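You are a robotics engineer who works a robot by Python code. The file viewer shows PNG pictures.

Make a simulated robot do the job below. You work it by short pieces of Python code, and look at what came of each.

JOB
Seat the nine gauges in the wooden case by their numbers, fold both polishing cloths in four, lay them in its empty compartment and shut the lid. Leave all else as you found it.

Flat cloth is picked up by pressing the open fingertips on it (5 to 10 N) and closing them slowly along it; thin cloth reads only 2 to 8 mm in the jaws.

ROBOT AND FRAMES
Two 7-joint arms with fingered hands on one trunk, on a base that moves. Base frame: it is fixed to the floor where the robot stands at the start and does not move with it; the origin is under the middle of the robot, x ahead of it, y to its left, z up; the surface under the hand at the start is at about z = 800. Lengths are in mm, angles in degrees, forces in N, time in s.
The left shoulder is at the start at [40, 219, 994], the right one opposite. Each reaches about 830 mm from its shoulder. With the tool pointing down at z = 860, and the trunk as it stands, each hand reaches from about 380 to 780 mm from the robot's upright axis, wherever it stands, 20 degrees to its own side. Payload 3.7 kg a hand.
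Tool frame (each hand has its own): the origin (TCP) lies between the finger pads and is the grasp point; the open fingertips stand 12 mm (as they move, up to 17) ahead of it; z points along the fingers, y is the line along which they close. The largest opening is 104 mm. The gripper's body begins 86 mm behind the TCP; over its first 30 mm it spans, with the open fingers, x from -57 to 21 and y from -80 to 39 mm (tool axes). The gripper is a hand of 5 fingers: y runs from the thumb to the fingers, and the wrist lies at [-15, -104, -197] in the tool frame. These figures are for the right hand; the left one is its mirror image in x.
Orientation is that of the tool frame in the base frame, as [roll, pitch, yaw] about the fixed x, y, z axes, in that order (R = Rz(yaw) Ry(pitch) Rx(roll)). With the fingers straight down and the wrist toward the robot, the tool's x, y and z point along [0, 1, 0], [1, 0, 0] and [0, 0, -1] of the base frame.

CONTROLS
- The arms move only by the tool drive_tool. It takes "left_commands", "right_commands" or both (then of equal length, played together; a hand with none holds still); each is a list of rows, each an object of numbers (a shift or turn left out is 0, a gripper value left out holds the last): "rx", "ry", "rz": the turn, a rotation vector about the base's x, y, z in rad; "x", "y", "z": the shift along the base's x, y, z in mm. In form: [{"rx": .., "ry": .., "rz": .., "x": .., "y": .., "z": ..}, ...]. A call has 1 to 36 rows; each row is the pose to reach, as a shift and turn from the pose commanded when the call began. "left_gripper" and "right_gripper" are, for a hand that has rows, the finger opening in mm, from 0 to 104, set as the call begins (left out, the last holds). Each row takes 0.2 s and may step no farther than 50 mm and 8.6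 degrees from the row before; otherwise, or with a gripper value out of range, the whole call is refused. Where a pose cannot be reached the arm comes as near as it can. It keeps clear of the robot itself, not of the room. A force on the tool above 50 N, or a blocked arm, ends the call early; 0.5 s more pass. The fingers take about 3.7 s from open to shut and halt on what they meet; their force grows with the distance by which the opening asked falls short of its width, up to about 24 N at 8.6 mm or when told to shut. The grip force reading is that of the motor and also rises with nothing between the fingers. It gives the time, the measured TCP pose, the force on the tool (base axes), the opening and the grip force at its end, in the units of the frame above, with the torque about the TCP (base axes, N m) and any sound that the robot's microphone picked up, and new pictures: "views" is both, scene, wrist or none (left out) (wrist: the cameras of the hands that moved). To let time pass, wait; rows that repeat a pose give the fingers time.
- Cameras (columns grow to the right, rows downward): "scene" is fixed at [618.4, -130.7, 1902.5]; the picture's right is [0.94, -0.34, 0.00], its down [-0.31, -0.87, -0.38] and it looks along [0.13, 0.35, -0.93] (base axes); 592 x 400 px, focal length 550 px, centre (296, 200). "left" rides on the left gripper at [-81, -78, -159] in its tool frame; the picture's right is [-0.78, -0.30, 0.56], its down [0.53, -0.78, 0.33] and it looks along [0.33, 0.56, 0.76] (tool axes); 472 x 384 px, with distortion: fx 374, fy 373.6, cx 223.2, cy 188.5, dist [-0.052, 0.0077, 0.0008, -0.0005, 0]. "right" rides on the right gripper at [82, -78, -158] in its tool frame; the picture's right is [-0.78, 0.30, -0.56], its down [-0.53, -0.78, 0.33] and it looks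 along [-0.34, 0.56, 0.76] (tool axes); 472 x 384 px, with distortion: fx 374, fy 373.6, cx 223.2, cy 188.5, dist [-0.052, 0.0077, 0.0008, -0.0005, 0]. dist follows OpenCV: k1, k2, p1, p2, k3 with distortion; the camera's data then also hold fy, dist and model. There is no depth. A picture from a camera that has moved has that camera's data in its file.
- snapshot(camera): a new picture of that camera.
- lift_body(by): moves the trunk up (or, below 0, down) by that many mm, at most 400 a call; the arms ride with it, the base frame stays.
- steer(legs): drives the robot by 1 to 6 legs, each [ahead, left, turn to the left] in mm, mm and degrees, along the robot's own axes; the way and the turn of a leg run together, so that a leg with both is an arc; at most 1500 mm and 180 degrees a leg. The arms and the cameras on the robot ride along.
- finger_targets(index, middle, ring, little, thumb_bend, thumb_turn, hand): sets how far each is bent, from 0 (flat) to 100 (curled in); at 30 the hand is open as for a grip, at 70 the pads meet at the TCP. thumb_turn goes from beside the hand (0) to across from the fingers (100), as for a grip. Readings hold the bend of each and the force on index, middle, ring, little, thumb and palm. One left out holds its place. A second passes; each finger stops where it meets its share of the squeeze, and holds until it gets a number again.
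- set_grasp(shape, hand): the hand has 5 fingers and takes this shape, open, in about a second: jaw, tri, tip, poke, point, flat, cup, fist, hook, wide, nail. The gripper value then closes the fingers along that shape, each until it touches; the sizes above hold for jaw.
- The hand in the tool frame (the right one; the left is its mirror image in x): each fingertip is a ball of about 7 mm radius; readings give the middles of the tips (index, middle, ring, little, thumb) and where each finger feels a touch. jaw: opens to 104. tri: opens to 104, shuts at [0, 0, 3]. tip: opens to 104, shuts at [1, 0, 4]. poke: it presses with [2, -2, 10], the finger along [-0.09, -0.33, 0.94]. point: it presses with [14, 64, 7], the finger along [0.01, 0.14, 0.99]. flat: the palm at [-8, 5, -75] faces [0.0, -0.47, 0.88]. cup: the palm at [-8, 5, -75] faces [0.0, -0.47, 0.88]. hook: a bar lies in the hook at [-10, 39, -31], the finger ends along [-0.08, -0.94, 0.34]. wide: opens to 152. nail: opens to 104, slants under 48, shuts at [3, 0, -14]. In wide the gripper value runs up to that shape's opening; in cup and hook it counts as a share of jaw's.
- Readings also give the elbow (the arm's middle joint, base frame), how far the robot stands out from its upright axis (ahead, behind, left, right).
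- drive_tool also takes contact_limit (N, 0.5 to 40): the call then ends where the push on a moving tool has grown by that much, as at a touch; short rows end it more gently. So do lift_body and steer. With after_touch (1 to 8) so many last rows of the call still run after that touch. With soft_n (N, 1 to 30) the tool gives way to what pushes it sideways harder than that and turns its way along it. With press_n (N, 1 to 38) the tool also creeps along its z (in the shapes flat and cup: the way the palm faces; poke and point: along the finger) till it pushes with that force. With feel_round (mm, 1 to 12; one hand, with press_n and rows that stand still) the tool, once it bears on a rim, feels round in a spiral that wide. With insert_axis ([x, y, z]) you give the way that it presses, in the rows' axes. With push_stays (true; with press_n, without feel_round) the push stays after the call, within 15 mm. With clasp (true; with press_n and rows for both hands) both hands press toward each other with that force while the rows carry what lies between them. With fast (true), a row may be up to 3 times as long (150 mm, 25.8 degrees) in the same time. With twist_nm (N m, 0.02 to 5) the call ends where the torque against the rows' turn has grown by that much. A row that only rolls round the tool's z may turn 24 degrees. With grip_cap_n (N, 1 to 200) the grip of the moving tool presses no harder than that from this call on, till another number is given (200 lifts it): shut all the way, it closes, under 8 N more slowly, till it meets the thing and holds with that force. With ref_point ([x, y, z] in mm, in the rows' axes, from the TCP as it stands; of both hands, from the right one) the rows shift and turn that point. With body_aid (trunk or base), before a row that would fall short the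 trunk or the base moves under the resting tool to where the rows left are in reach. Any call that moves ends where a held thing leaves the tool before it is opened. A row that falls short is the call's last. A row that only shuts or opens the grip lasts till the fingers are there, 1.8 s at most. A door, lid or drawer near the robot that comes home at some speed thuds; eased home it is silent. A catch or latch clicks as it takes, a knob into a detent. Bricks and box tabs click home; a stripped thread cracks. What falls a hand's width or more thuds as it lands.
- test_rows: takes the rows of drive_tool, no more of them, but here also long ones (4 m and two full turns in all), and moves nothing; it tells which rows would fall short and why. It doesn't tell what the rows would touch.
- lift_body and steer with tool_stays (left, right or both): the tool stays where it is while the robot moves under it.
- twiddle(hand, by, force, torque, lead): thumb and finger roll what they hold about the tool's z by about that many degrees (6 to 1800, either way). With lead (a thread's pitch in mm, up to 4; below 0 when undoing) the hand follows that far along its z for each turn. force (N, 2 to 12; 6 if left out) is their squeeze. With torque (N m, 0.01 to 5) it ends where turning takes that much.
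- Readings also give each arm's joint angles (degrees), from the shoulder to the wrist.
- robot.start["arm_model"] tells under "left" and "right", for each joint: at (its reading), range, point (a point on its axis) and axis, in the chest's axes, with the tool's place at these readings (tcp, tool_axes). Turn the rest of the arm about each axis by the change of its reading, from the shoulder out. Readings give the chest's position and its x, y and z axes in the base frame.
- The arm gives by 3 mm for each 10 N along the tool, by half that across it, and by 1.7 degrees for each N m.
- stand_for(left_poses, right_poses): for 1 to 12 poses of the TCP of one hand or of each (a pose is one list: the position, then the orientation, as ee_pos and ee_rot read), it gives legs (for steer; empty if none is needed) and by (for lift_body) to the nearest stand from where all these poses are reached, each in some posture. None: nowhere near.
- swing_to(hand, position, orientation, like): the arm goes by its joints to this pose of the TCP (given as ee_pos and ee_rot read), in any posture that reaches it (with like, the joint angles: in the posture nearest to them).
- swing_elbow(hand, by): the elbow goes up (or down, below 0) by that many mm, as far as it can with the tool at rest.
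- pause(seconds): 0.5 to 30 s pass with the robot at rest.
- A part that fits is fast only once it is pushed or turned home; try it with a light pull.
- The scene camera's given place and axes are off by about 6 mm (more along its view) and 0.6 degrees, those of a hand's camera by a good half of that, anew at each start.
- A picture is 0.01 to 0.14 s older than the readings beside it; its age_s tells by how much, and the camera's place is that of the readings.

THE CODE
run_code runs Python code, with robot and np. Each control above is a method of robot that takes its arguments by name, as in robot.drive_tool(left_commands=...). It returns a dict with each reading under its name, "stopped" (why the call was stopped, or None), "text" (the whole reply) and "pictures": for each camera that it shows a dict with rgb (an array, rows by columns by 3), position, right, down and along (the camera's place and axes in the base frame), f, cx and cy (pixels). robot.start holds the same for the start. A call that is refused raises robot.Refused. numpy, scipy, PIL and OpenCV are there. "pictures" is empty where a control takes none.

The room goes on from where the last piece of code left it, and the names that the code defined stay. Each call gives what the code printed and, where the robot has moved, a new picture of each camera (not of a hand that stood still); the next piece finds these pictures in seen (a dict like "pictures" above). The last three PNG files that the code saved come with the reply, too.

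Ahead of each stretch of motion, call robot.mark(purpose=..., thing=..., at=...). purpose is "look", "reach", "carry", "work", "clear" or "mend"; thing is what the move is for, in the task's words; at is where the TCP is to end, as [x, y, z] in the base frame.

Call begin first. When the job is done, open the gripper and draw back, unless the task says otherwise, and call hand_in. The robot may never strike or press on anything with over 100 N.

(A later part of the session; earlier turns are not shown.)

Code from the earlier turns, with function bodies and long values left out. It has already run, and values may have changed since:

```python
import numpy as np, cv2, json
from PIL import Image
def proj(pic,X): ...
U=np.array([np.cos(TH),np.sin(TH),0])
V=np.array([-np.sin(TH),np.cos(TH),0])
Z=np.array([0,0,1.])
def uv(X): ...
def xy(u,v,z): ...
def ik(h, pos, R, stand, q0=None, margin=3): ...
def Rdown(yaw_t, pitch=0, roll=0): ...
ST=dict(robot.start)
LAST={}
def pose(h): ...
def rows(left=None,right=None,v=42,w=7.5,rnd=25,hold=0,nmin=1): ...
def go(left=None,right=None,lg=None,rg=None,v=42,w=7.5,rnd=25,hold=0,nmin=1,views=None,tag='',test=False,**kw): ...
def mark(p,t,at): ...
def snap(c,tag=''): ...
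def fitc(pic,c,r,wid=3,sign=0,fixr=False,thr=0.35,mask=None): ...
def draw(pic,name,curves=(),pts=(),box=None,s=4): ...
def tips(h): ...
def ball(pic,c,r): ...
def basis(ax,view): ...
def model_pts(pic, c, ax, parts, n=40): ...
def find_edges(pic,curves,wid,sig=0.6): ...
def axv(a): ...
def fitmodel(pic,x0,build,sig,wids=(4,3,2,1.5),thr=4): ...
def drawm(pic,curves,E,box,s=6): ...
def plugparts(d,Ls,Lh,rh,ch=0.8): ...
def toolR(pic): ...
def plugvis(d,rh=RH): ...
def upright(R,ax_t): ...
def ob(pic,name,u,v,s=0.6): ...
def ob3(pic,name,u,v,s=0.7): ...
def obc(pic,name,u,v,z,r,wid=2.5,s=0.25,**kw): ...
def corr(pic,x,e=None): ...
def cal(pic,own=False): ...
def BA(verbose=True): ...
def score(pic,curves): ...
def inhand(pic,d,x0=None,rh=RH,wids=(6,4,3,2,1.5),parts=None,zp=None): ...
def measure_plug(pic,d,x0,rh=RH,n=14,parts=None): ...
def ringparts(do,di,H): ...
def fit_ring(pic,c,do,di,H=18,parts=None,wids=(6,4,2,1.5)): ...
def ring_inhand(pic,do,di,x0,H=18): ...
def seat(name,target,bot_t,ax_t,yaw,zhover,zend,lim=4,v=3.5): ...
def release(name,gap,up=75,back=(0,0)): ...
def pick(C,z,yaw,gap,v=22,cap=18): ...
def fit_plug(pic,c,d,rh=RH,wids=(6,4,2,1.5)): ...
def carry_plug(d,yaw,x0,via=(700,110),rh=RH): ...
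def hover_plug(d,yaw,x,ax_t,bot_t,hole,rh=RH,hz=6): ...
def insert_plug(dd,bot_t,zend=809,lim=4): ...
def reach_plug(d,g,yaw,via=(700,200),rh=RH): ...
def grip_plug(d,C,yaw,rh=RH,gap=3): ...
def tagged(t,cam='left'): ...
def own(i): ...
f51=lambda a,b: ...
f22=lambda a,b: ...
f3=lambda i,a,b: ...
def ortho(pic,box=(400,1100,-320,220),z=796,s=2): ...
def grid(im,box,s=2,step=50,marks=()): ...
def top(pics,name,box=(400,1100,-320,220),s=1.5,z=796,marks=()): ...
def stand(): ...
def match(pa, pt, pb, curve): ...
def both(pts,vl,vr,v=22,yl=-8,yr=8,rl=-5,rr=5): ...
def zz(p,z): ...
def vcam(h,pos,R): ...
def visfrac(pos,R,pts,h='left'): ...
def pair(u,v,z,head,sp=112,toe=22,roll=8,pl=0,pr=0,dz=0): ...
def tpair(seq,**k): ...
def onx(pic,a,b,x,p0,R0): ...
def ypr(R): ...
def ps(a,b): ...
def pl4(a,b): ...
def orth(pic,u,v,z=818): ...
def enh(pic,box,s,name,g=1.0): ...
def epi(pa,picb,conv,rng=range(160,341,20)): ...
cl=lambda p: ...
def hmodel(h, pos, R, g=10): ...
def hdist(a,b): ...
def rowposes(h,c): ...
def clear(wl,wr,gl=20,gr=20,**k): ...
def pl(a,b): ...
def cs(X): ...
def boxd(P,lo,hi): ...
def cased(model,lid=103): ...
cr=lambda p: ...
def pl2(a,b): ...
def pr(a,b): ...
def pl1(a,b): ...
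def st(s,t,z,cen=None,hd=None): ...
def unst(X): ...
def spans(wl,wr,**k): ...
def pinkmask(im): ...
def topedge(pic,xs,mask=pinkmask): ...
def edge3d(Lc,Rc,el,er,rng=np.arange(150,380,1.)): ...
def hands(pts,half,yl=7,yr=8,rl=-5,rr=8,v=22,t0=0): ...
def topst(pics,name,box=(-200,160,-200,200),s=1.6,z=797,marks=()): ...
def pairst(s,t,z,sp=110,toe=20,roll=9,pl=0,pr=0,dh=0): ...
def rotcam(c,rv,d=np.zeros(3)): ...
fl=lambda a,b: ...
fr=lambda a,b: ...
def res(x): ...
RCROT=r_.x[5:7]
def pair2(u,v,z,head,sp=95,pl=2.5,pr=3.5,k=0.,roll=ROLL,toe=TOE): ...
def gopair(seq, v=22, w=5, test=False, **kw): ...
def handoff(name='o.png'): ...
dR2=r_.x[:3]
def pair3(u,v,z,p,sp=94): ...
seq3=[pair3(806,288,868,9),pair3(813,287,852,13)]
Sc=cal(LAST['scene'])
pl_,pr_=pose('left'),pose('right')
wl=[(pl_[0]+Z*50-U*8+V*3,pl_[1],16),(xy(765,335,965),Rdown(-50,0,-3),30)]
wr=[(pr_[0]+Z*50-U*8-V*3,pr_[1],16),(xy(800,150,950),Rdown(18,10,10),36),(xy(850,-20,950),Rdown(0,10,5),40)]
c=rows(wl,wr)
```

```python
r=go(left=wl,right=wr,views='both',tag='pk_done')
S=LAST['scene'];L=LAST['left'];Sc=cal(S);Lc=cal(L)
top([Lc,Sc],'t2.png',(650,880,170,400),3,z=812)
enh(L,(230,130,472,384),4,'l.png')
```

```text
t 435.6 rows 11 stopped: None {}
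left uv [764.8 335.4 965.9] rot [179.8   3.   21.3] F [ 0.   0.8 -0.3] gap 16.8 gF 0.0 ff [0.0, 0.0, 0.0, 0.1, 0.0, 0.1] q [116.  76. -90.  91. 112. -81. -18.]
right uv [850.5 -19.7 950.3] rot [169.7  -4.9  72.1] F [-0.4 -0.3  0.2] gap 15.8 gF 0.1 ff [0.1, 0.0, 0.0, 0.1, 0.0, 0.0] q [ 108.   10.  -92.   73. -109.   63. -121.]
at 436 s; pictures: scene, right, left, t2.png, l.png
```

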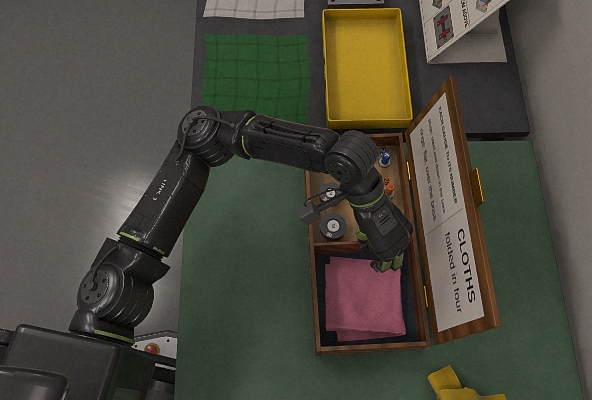

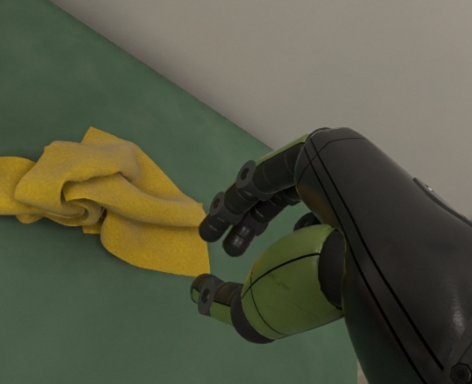

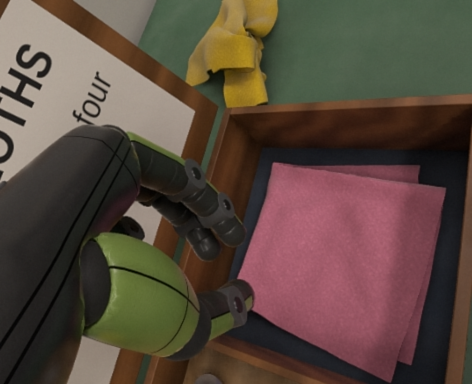

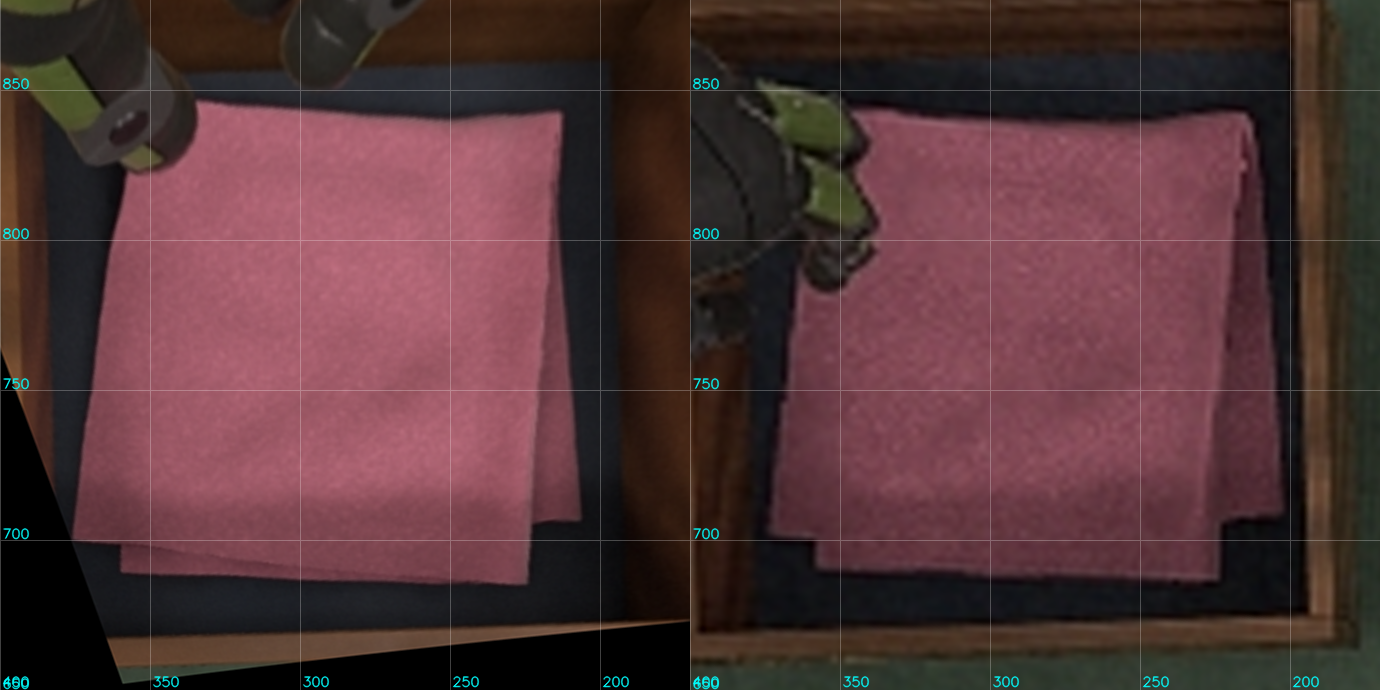

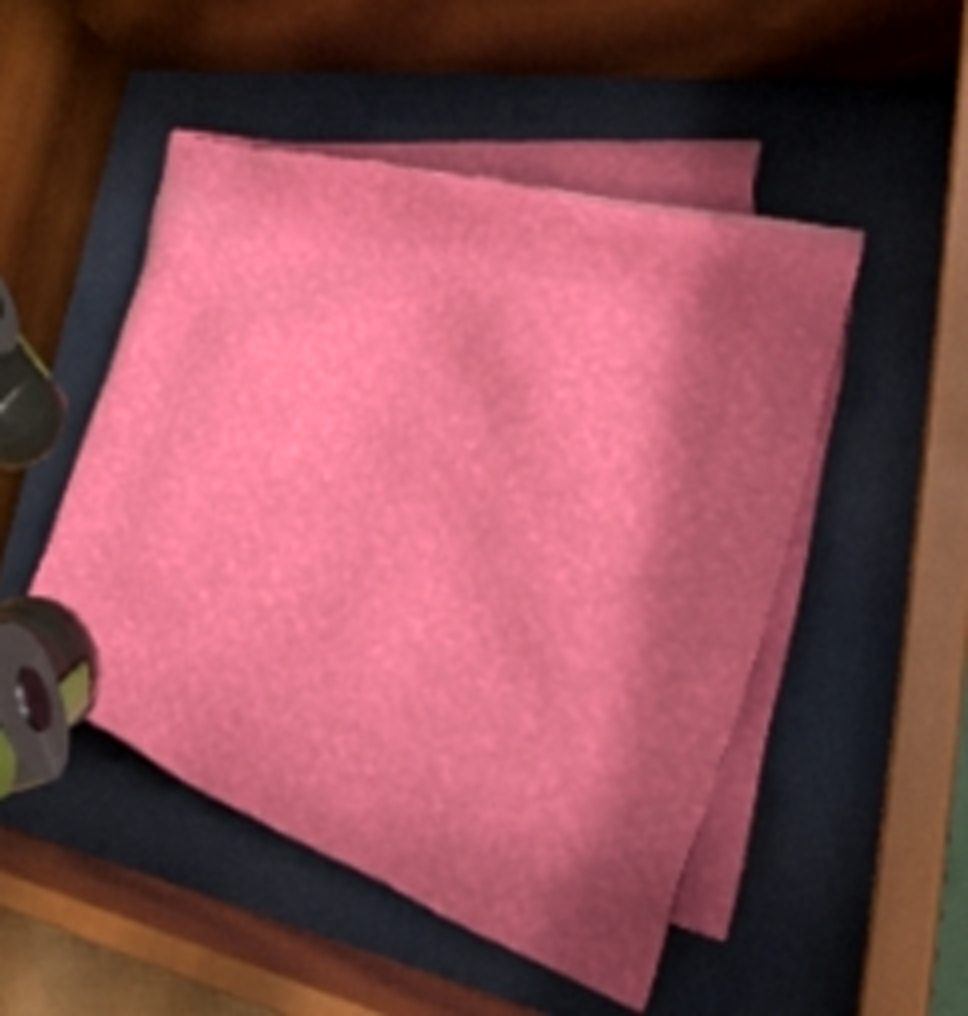

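```python
p,R=pose('left');tt=(np.array(tips('left'))-p)@R;print(tt.round(1))
for yaw,pitch,roll in [(-88,15,-10),(-88,18,-14),(-80,18,-16),(-95,18,-10)]:
    Rn=Rdown(yaw,pitch,roll)
    for th in [(693,268,815),(705,245,815)]:
        pos=xy(*th)-Rn@tt[4];c_=cased(hmodel('left',pos,Rn,17));x,e1_,e2_=ik('left',pos,Rn,stand(),ST['left_joint angles'])
        print((yaw,pitch,roll),th,{k:c_[k] for k in('front','right','div','gauges')},[uv(pos+Rn@tt[i]).round(0) for i in(0,1)],x.round(0),round(e1_))
```

```text
[[ -9.1  15.4   4.4]
 [  7.8  14.2   4.3]
 [ 25.3  -7.2 -55.2]
 [ 35.8  -8.3 -63. ]
 [  0.2 -16.3   3. ]]
(-88, 15, -10) (693, 268, 815) {'front': (11, 2), 'right': (20, 5), 'div': (49, 21), 'gauges': (54, 21)} [array([685., 237., 823.]), array([701., 238., 820.])] [ 91.  77. -95.  96. 141. -69. -65.] 0
(-88, 15, -10) (705, 245, 815) {'front': (22, 2), 'right': (-3, 5), 'div': (61, 28), 'gauges': (62, 28)} [array([697., 214., 823.]), array([713., 215., 820.])] [ 89.  73. -92.  95. 140. -67. -63.] 0
(-88, 18, -14) (693, 268, 815) {'front': (11, 0), 'right': (22, 5), 'div': (44, 27), 'gauges': (47, 27)} [array([685., 238., 826.]), array([701., 238., 821.])] [ 89.  76. -93.  92. 146. -72. -68.] 0
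(-88, 18, -14) (705, 245, 815) {'front': (22, 0), 'right': (-1, 5), 'div': (50, 28), 'gauges': (51, 28)} [array([697., 215., 826.]), array([713., 215., 821.])] [ 86.  72. -90.  91. 145. -71. -65.] 0
(-80, 18, -16) (693, 268, 815) {'front': (14, 21), 'right': (26, 5), 'div': (40, 27), 'gauges': (43, 27)} [array([689., 237., 826.]), array([705., 240., 821.])] [ 90.  78. -96.  95. 146. -67. -63.] 0
(-80, 18, -16) (705, 245, 815) {'front': (26, 21), 'right': (2, 5), 'div': (48, 28), 'gauges': (49, 28)} [array([701., 214., 826.]), array([717., 217., 821.])] [ 88.  75. -92.  94. 145. -65. -60.] 0
(-95, 18, -10) (693, 268, 815) {'front': (6, 2), 'right': (21, 5), 'div': (47, 21), 'gauges': (52, 27)} [array([681., 239., 825.]), array([698., 238., 822.])] [ 88.  75. -92.  92. 145. -75. -73.] 0
(-95, 18, -10) (705, 245, 815) {'front': (18, 2), 'right': (-2, 5), 'div': (54, 28), 'gauges': (55, 28)} [array([693., 216., 825.]), array([710., 215., 822.])] [ 86.  71. -89.  90. 144. -74. -71.] 0
at 436 s; pictures: none, as the robot has not moved
```

```python
Rn=Rdown(-80,22,-13);TH0=xy(693,280,816);pos=TH0-Rn@tt[4]
wl=[(pos+Z*70+U*12,Rn,30),(pos+Z*25+U*2,Rn,18),(pos+Z*6,Rn,10)]
D=[cased(hmodel('left',*a,17)) for a in rowposes('left',rows(wl,None))];print({k:min(d[k] for d in D) for k in D[0]})
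mark('work','pink polishing cloth',pos)
r=go(left=wl,views='wrist',tag='nudge0')
Lc=cal(LAST['left']);tp=np.array(tips('left'));print([uv(t) for t in tp[[0,1,4]]])
draw(Lc,'l.png',pts=[proj(Lc,zz(t,809))[0] for t in tp[[0,1,4]]],box=(130,100,472,384),s=3.3)
```

```text
{'back': (96, 11), 'front': (11, 21), 'right': (41, 5), 'div': (29, 21), 'gauges': (34, 21), 'lid': (80, 11), 'table': (21,)}
t 438.2 rows 11 stopped: None {}
left uv [696.  265.9 829.9] rot [157.8  12.1 -13.4] F [-0.2  0.8 -0.6] gap 16.8 gF 0.1 ff [0.1, 0.1, 0.0, 0.0, 0.0, 0.0] q [ 88.  82. -93.  96. 148. -66. -67.]
[array([688.9, 249.3, 833.5]), array([705.2, 251.9, 829.6]), array([693.1, 279.6, 821.1])]
at 438 s; pictures: scene, left, l.png
```

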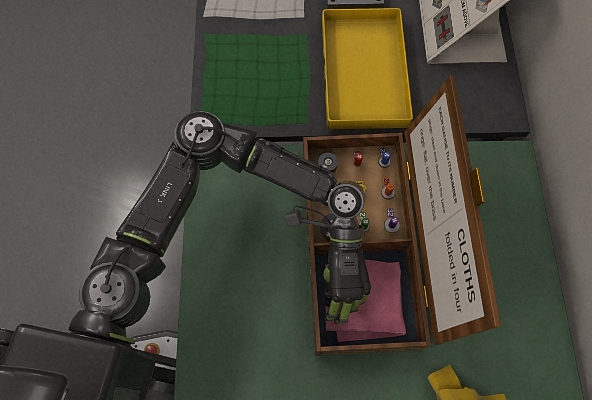

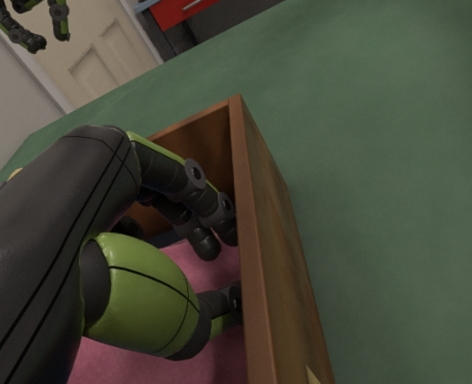

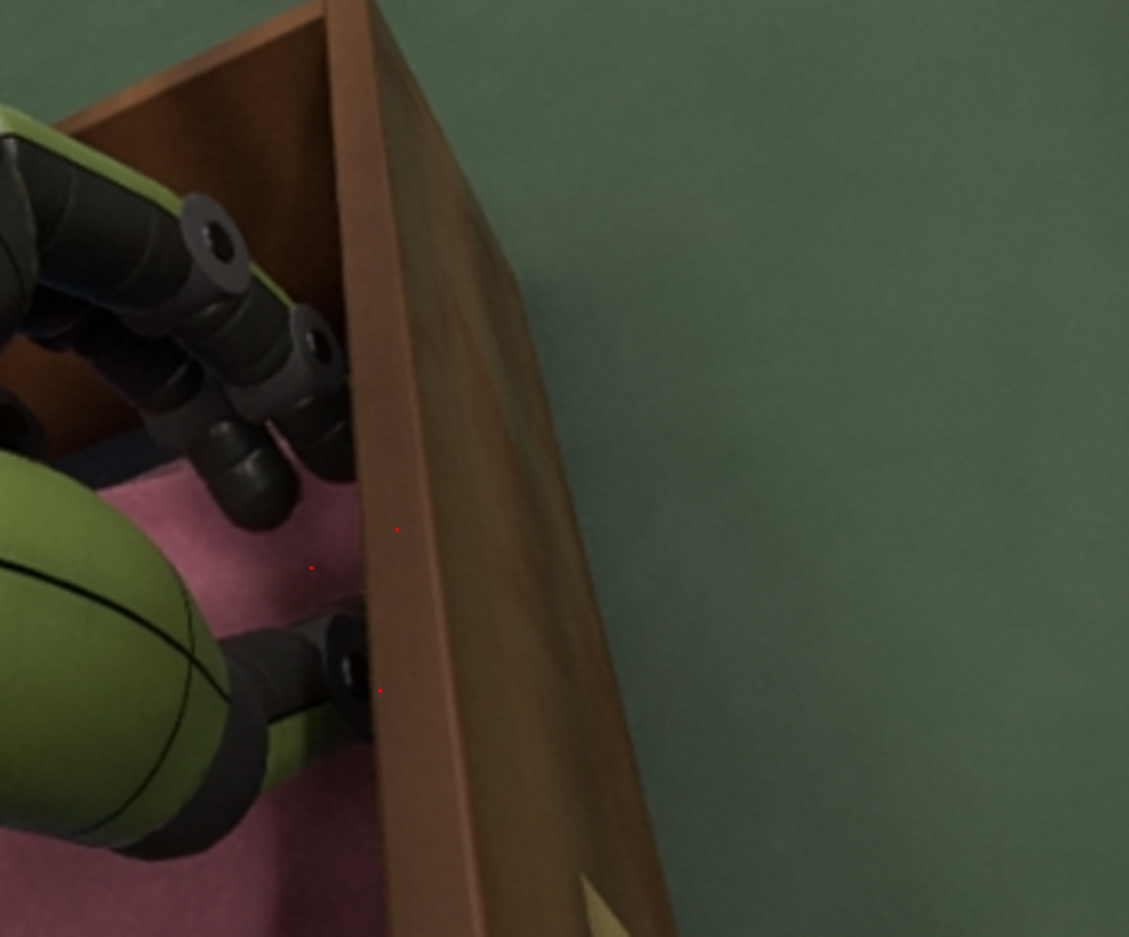

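```python
p,R=pose('left')
r=go(left=[(p-Z*10,R,2.5)],contact_limit=1.5)
p,R=pose('left');print(uv(np.array(tips('left'))[4]))
r=go(left=[(p+U*12-V*18,R,4)],views='both',tag='nudge1',press_n=1.5)
top([cal(tagged('pk_done','scene')),cal(LAST['scene'])],'t2.png',(650,880,170,400),3,z=812)
```

```text
t 439.7 rows 5 stopped: stopped in row 5 (left hand): the force on the tool changed by as much as was asked; the commanded pose now lies on the row's line, as far along as the tool got {}
left uv [696.5 265.4 823.6] rot [157.8  12.1 -13.3] F [0.  0.8 0.3] gap 17.8 gF 0.0 ff [0.0, 0.1, 0.0, 0.0, 0.0, 0.0] q [ 88.  82. -93.  96. 148. -66. -68.]
[693.6 278.4 816.9]
t 441.4 rows 7 stopped: None {}
left uv [708.5 247.9 825.1] rot [157.8  12.1 -13.3] F [-0.2  0.9  0.1] gap 16.8 gF 0.0 ff [0.1, 0.1, 0.0, 0.1, 0.0, 0.0] q [ 88.  79. -93.  95. 148. -64. -66.]
at 441 s; pictures: scene, left, t2.png
```

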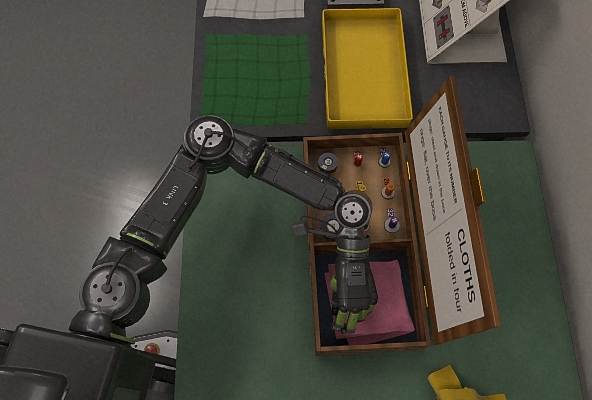

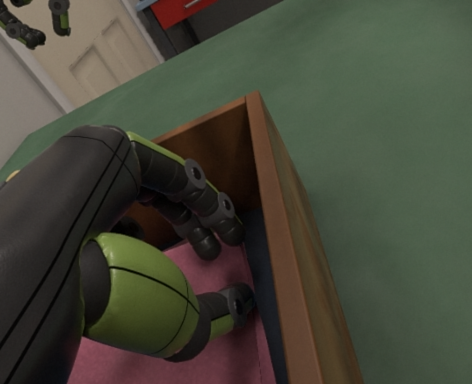

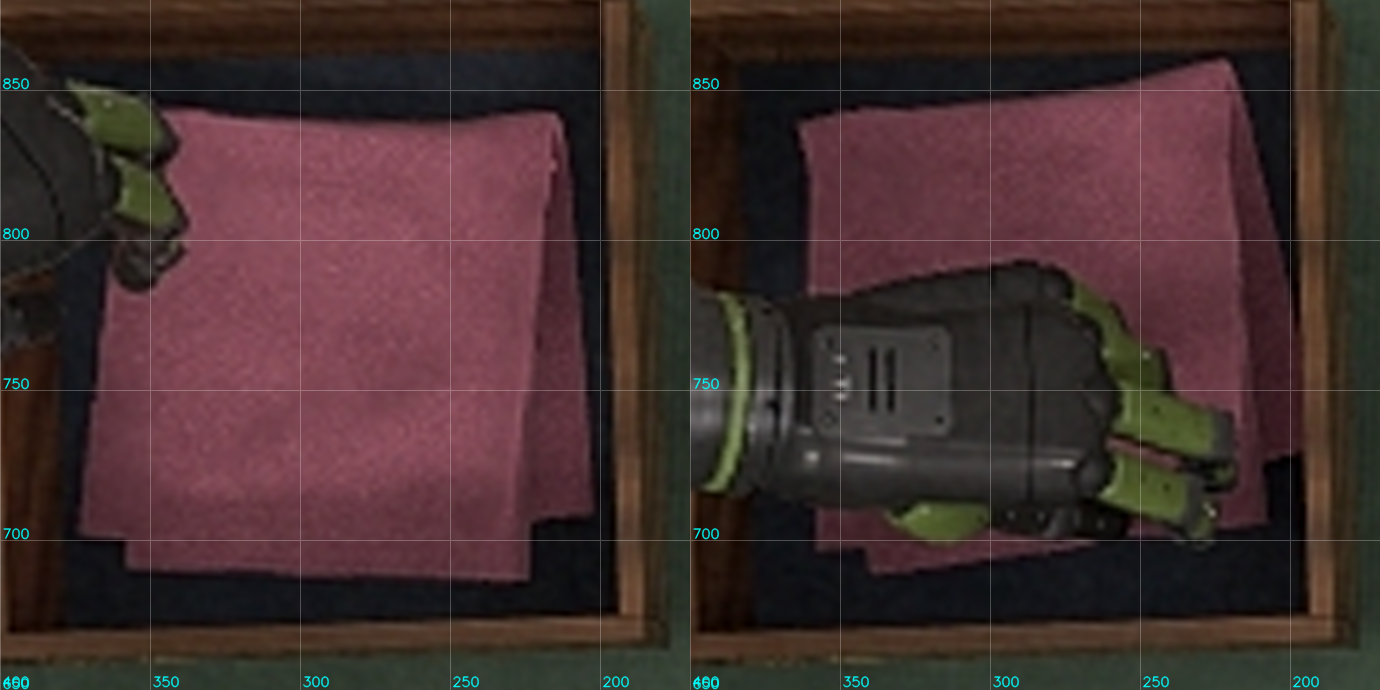

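```python
p,R=pose('left');print(cased(hmodel('left',p+U*3-V*12,R,17)))
r=go(left=[(p+U*3-V*12,R,4)],views='both',tag='nudge2',press_n=1.5)
top([cal(tagged('nudge1','scene')),cal(LAST['scene'])],'t2.png',(650,880,170,400),3,z=812)
enh(LAST['left'],(130,150,330,330),5,'l.png')
```

```text
{'back': (80, 11), 'front': (25, 21), 'right': (10, 5), 'div': (43, 27), 'gauges': (44, 28), 'lid': (91, 11), 'table': (15,)}
t 442.8 rows 5 stopped: None {}
left uv [710.9 236.3 824.2] rot [157.8  12.1 -13.4] F [0.  1.4 0.7] gap 17.2 gF 0.1 ff [0.0, 0.0, 0.0, 0.1, 0.0, 0.1] q [ 87.  78. -92.  96. 147. -62. -65.]
at 443 s; pictures: scene, left, t2.png, l.png
```

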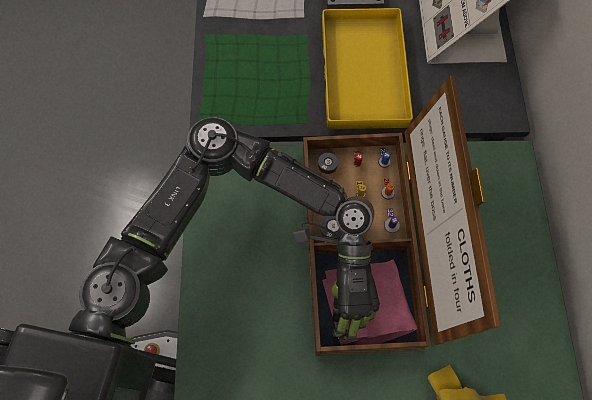

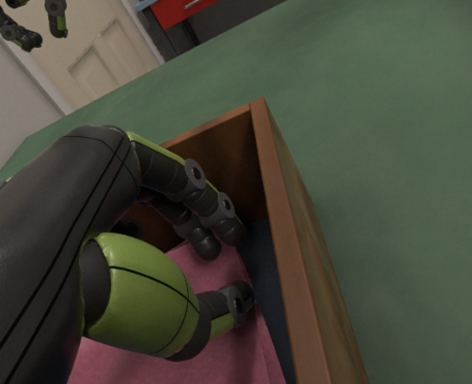

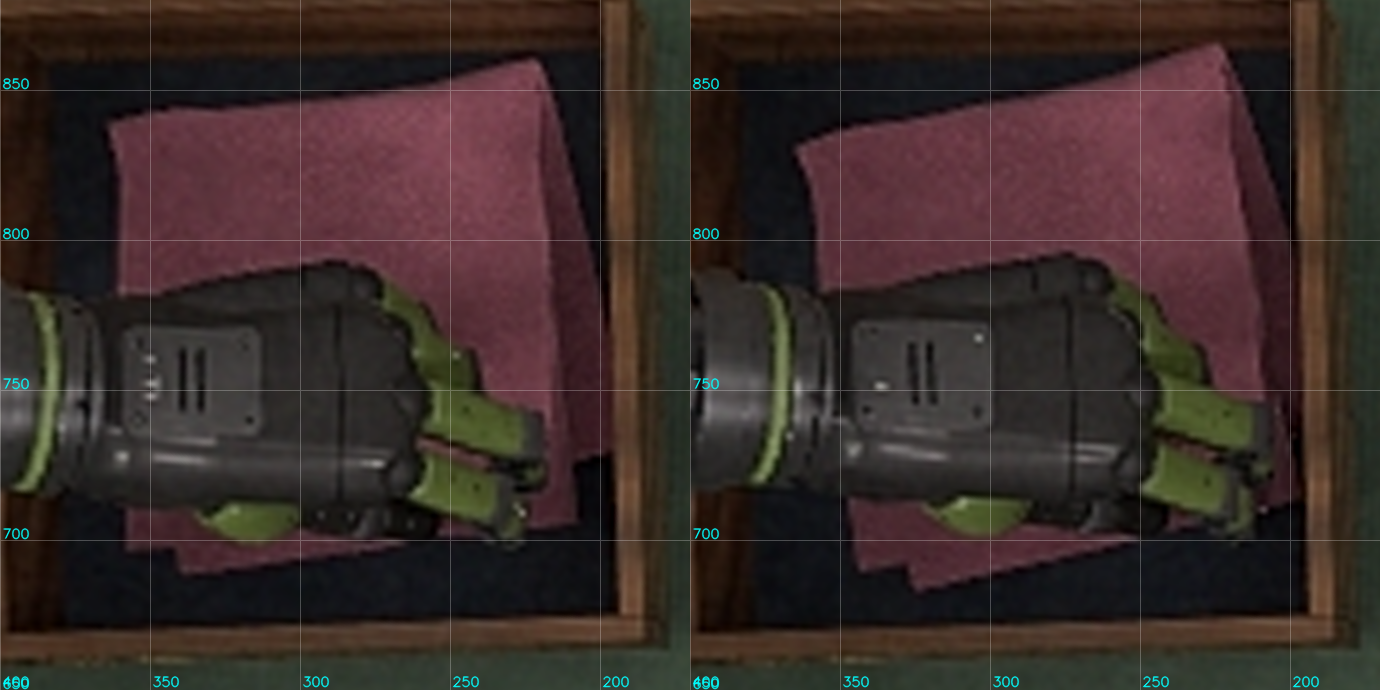

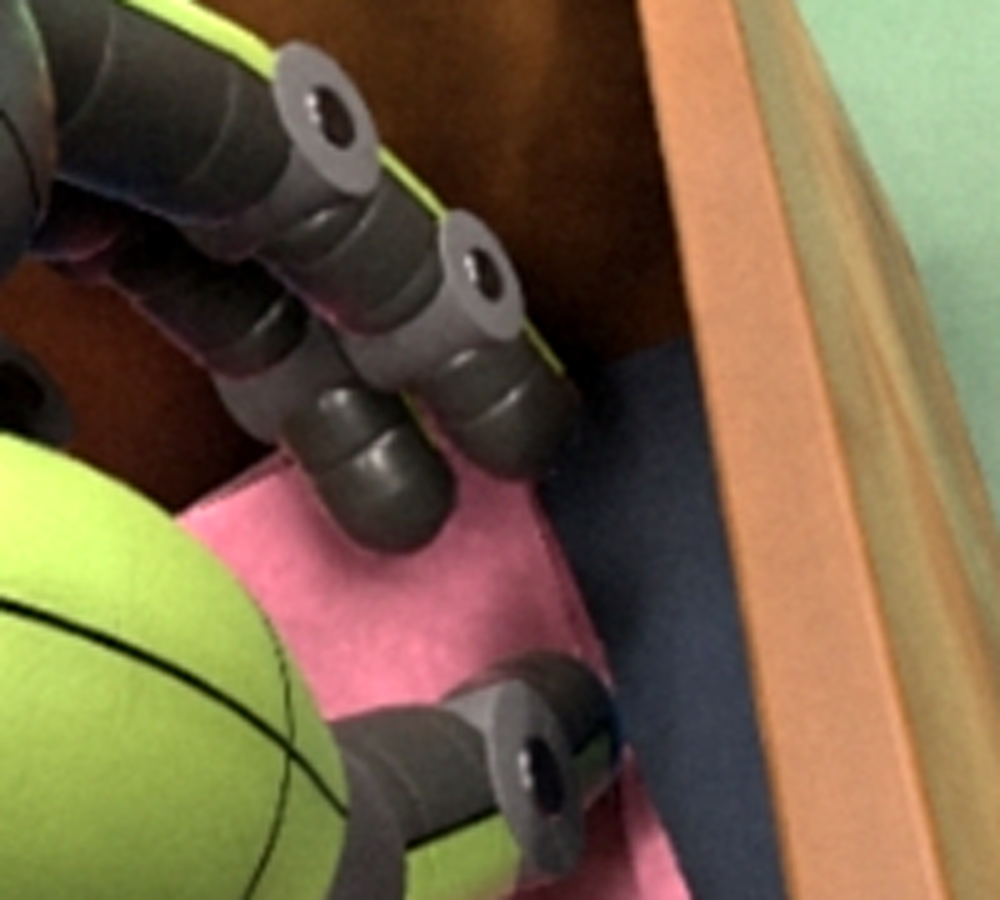

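```python
p,R=pose('left')
r=go(left=[(p-U*14+V*21,R,6)],press_n=1.5)
p,R=pose('left')
mark('clear','pink polishing cloth',xy(760,330,965))
r=go(left=[(p+Z*45+U*6,R,16),(xy(760,330,965),Rdown(-50,0,-3),30)],views='both',tag='pk_done2')
S=LAST['scene'];L=LAST['left'];Sc=cal(S);Lc=cal(L)
top([Lc,Sc],'t2.png',(650,880,170,400),3,z=812)
enh(L,(230,130,472,384),4,'l.png')
```

```text
t 444.3 rows 6 stopped: None {}
left uv [697.1 255.9 823. ] rot [157.8  12.1 -13.4] F [0.2 0.1 2.8] gap 15.8 gF 0.0 ff [0.0, 0.1, 0.1, 0.0, 0.1, 0.0] q [ 86.  81. -92.  97. 148. -64. -67.]
t 447.2 rows 9 stopped: None {}
left uv [759.5 329.  962.8] rot [179.7   2.9  21.7] F [-0.1  0.9 -0.4] gap 17.5 gF 0.1 ff [0.1, 0.1, 0.0, 0.0, 0.0, 0.0] q [108.  77. -80.  93. 110. -82. -15.]
at 447 s; pictures: scene, left, t2.png, l.png
```

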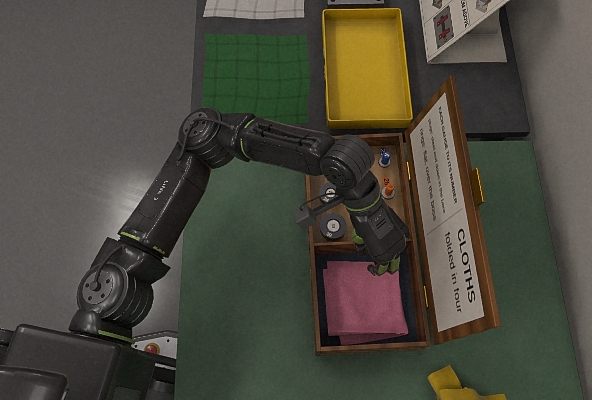

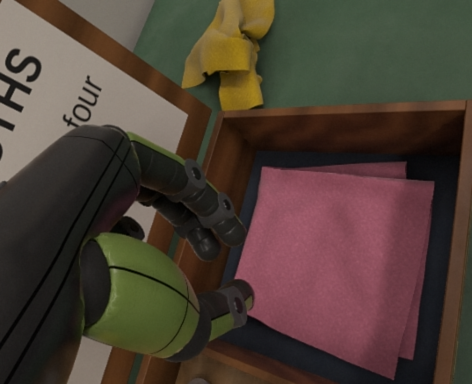

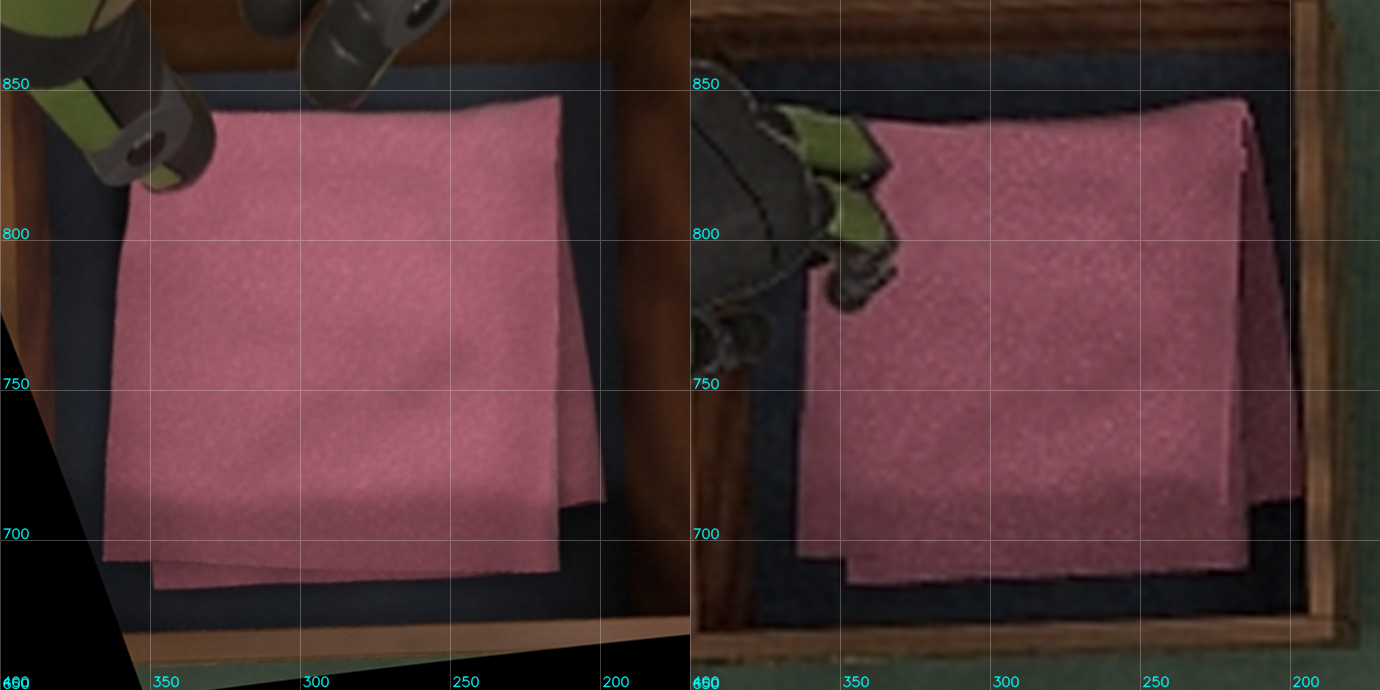

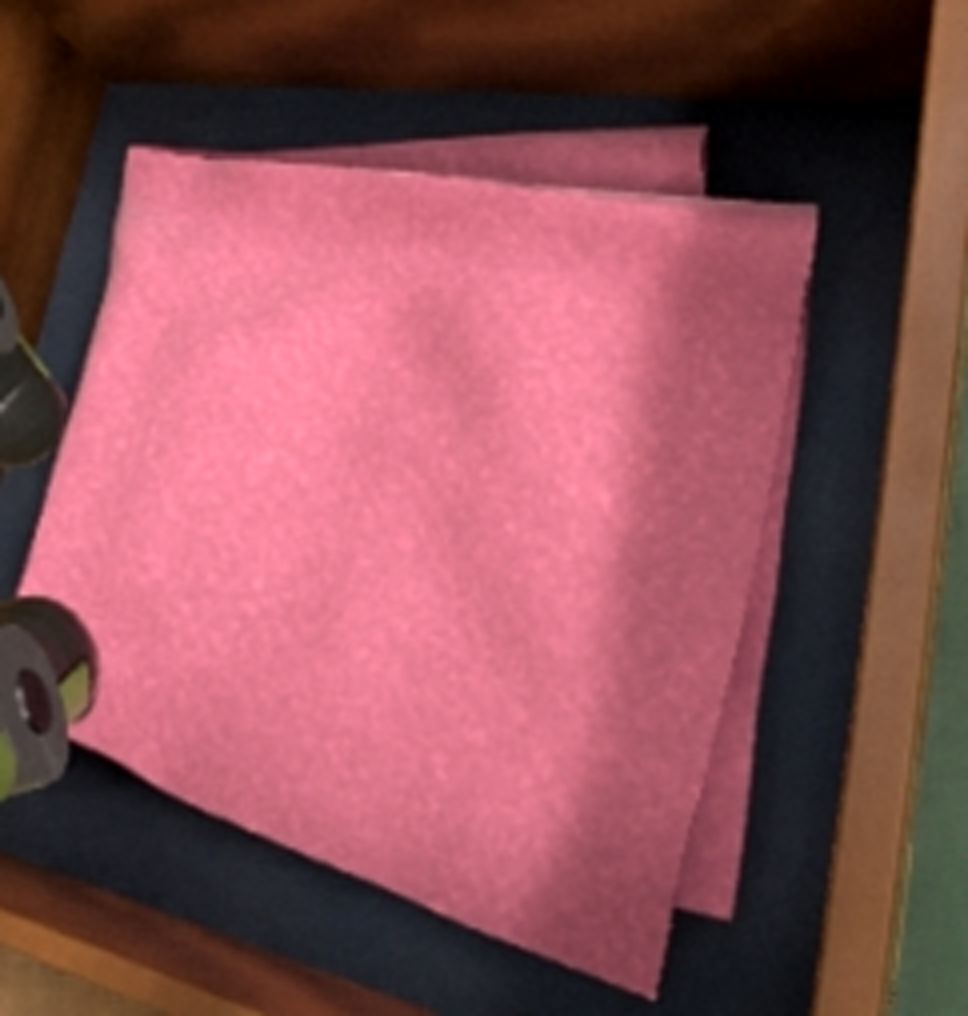

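```python
Rr=snap('right','yl0');Rc=rotcam(cal(Rr),RCROT)
Ly=cal(tagged('pk_rel','left'));Ly2=cal(tagged('T2hang2','left'))
top([Rc,Ly,Ly2],'t2.png',(860,1060,-100,90),2.4,z=798)
qr=ST['right_joint angles'];ql=[100,20,-90,60,100,-70,10]
for h,q0,L_ in [('right',qr,[(-114,0),(-72,0),(-72,-15),(-72,-25),(-45,0),(-45,-15),(-24,0),(0,0),(24,0),(24,10)]),('left',ql,[(-114,20),(-90,0),(-90,15),(-72,0),(-72,12),(-45,0),(-24,0)])]:
    for yaw,roll in L_:
        x,e1_,e2_=ik(h,xy(941,-48,811),Rdown(yaw,0,roll),stand(),q0);print(h,yaw,roll,x.round(0),round(e1_),round(e2_))
print(stand())
```

```text
right -114 0 [  92.  -20.  -90.   17. -117.  103.  -48.] 107 15
right -72 0 [  91.  -20.  -90.   19. -127.   87.  -82.] 60 8
right -72 -15 [  91.  -20.  -90.   19. -126.   95.  -91.] 93 13
right -72 -25 [  91.  -20.  -90.   19. -127.  100.  -96.] 115 16
right -45 0 [  91.  -20.  -90.   17. -125.   74. -107.] 30 4
right -45 -15 [  91.  -20.  -90.   20. -130.   83. -112.] 60 8
right -24 0 [  91.  -20.  -90.   12. -117.   63. -131.] 13 2
right 0 0 [  91.  -18.  -84.    8. -105.   55. -164.] 5 1
right 24 0 [  94.   -0.  -99.   41.  -90.   47. -169.] 28 6
right 24 10 [  90.    3.  -89.   43.  -90.   49. -169.] 37 7
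left -114 20 [  90.   -2.  -81.    8.  120.  -74. -104.] 20 3
left -90 0 [ 89.  -2. -67.   8. 102. -74. -71.] 35 5
left -90 15 [ 90.  -3. -80.   8. 111. -65. -78.] 4 1
left -72 0 [ 90.  -3. -77.   8. 106. -66. -54.] 15 2
left -72 12 [ 90.   4. -85.  27. 101. -56. -45.] 0 0
left -45 0 [ 91.   5. -91.  30.  96. -54.  -8.] 0 0
left -24 0 [  94.    6. -100.   40.   83.  -54.   28.] 0 0
(244.6, -16.7, -31.4, 994.7)
at 447 s; pictures: t2.png
```

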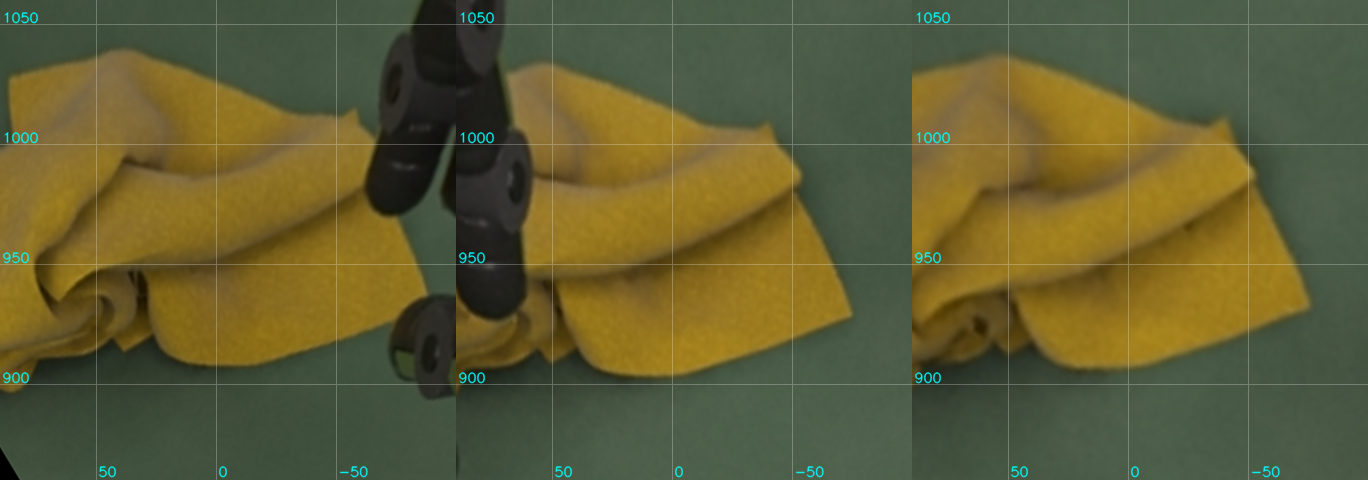

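```python
Ry=Rdown(-70,0,11);Gy=xy(935,-40,822)
wl=[(xy(790,150,975),Rdown(-58,0,3),42),(xy(900,-10,925),Rdown(-68,0,10),36),(Gy+Z*40,Ry,24),(Gy,Ry,13)]
wr=[(xy(760,-150,975),Rdown(3,4,35),30),(xy(705,-165,985),Rdown(4,0,62),14)]
clear(wl,wr,32,32);go(left=wl,right=wr,test=True)
D=[cased(hmodel('left',*a,32)) for a in rowposes('left',rows(wl,wr))];print({k:min(d[k] for d in D) for k in D[0]})
go(left=wl[:-1]+[(xy(935,-40,808),Ry)],test=True)
```

```text
hand gap min (np.float64(126.5), 8, 2) rows 18
every row is in reach
left fingertips at the last pose, as now bent (base frame): [[866.0, -349.0, 817.0], [883.0, -349.0, 820.0], [888.0, -327.0, 881.0], [897.0, -326.0, 890.0], [874.0, -318.0, 820.0]]
right fingertips at the last pose, as now bent (base frame): [[632.0, -377.0, 990.0], [631.0, -385.0, 975.0], [594.0, -437.0, 989.0], [590.0, -447.0, 982.0], [601.0, -374.0, 983.0]]
{'back': (104, 1), 'front': (111, 18), 'right': (86, 0), 'div': (103, 18), 'gauges': (106, 18), 'lid': (68, 15), 'table': (16,)}
left hand would fall short: row 15, 16 (row 15: the arm would meet the other arm; short by 25.0 mm and 0.0 degrees; the last pose is in reach with the trunk moved by -50.0 mm; with body_aid the robot looks for a place from which the rows are in reach)
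left fingertips at the last pose, as now bent (base frame): [[866.0, -349.0, 803.0], [883.0, -349.0, 806.0], [888.0, -327.0, 867.0], [897.0, -326.0, 876.0], [874.0, -318.0, 806.0]]
at 447 s; pictures: scene
```

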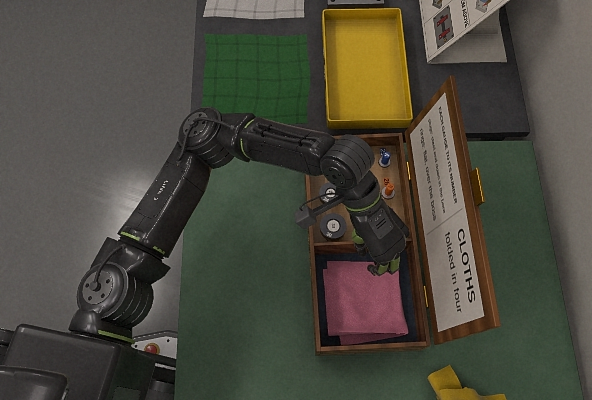

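```python
mark('reach','yellow polishing cloth',xy(935,-40,809))
r=go(left=wl,right=wr,lg=32,rg=30,views='wrist',tag='ypre')
Lc=cal(LAST['left']);tp=np.array(tips('left'));print([uv(t) for t in tp[[0,1,4]]])
draw(Lc,'l.png',pts=[proj(Lc,zz(t,797))[0] for t in tp[[0,1,4]]],box=(100,100,400,384),s=3.6)
```

```text
t 452.0 rows 18 stopped: None {}
left uv [934.8 -39.7 822.8] rot [-179.5  -10.9    1.4] F [-0.3  0.5  0. ] gap 32.3 gF 0.0 ff [0.0, 0.0, 0.0, 0.0, 0.1, 0.1] q [ 91.   9. -85.  36.  98. -58. -37.]
right uv [ 705.1 -165.2  984.6] rot [180.  -62.1  75.3] F [-0.5 -0.5 -0.1] gap 29.0 gF 0.0 ff [0.1, 0.0, 0.0, 0.1, 0.1, 0.1] q [  83.   57.  -67.   97.  -56.   48. -145.]
[array([935.1, -63.6, 817.1]), array([951.1, -57.9, 820.3]), array([927.3, -17.3, 820.2])]
at 452 s; pictures: scene, right, left, l.png
```

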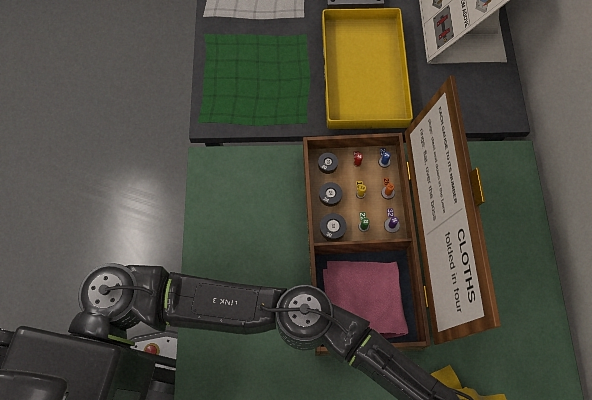

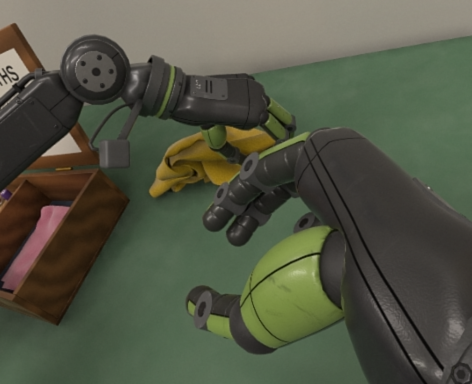

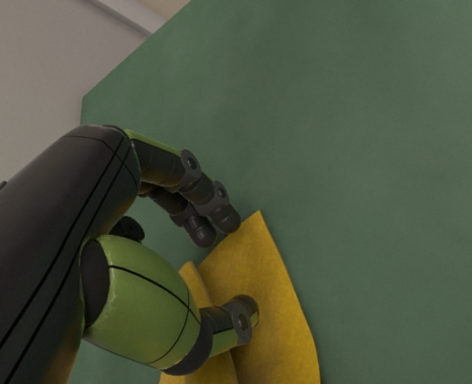

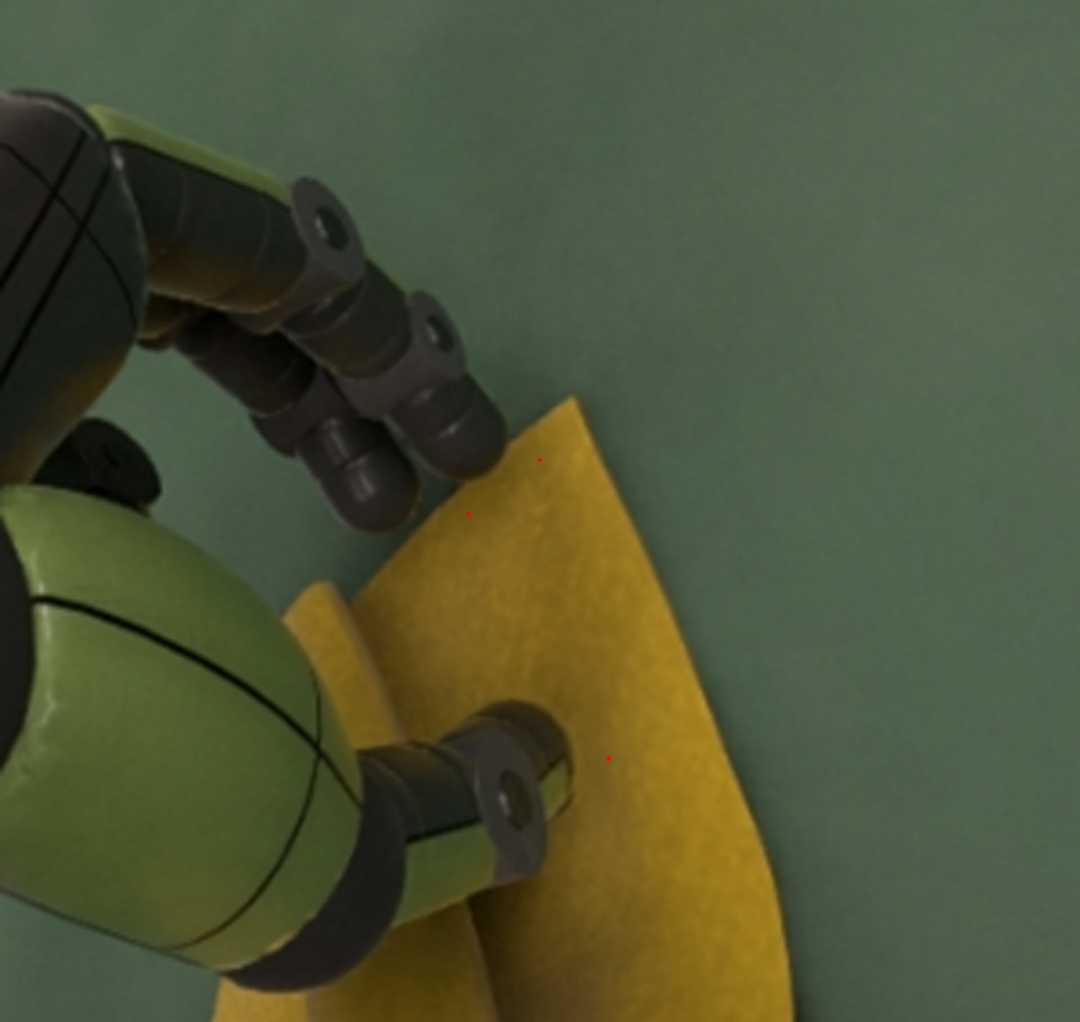

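```python
Ry=Rdown(-70,3,11)
r=go(left=[(xy(935,-37,812),Ry,7)],contact_limit=4)
mark('work','yellow polishing cloth',xy(935,-37,809))
r=go(left=[(pose('left')[0],Ry)],press_n=6,hold=4)
r=go(left=[(pose('left')[0],Ry)],lg=0,press_n=6,hold=6,grip_cap_n=20,views='wrist',tag='ypinch')
print([uv(t) for t in np.array(tips('left'))[[0,1,4]]]);a_=LAST['left']['rgb']
r=go(left=[(xy(930,-36,840),Ry,10),(xy(905,-25,890),Rdown(-68,2,10),22)],views='wrist',tag='ylift')
Image.fromarray(np.hstack([cv2.resize(c,None,fx=1.5,fy=1.5,interpolation=cv2.INTER_CUBIC) for c in(a_,LAST['left']['rgb'])])).save('m.png')
```

```text
t 453.0 rows 2 stopped: None {}
left uv [934.9 -37.2 812. ] rot [177.  -10.9   2.1] F [0.1 0.4 0. ] gap 32.3 gF 0.1 ff [0.1, 0.1, 0.0, 0.1, 0.0, 0.0] q [ 89.  13. -85.  42.  98. -52. -36.]
t 454.2 rows 5 stopped: None {}
left uv [935.2 -37.5 811.1] rot [177.  -11.1   2. ] F [-0.8  1.4  7. ] gap 31.4 gF 0.1 ff [0.1, 0.0, 0.0, 0.0, 2.2, 0.0] q [ 89.  13. -85.  41.  98. -52. -36.]
t 456.1 rows 7 stopped: None {}
left uv [935.6 -38.  810.1] rot [176.4 -10.9   2.1] F [-0.8  0.2  5.1] gap 0.0 gF 19.5 ff [0.0, 0.0, 0.0, 0.0, 0.0, 0.0] q [ 89.  13. -85.  42.  98. -52. -36.]
[array([929.4, -43.2, 804.4]), array([945.6, -36.6, 805.8]), array([935.1, -35.7, 806.1])]
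t 458.2 rows 7 stopped: None {}
left uv [905.4 -24.  886.3] rot [178.2 -10.3   3.6] F [0.4 0.5 0.1] gap 0.0 gF 2.7 ff [0.0, 0.1, 0.0, 0.0, 0.1, 0.0] q [ 96.  19. -85.  55.  95. -60. -23.]
at 458 s; pictures: scene, left, m.png
```

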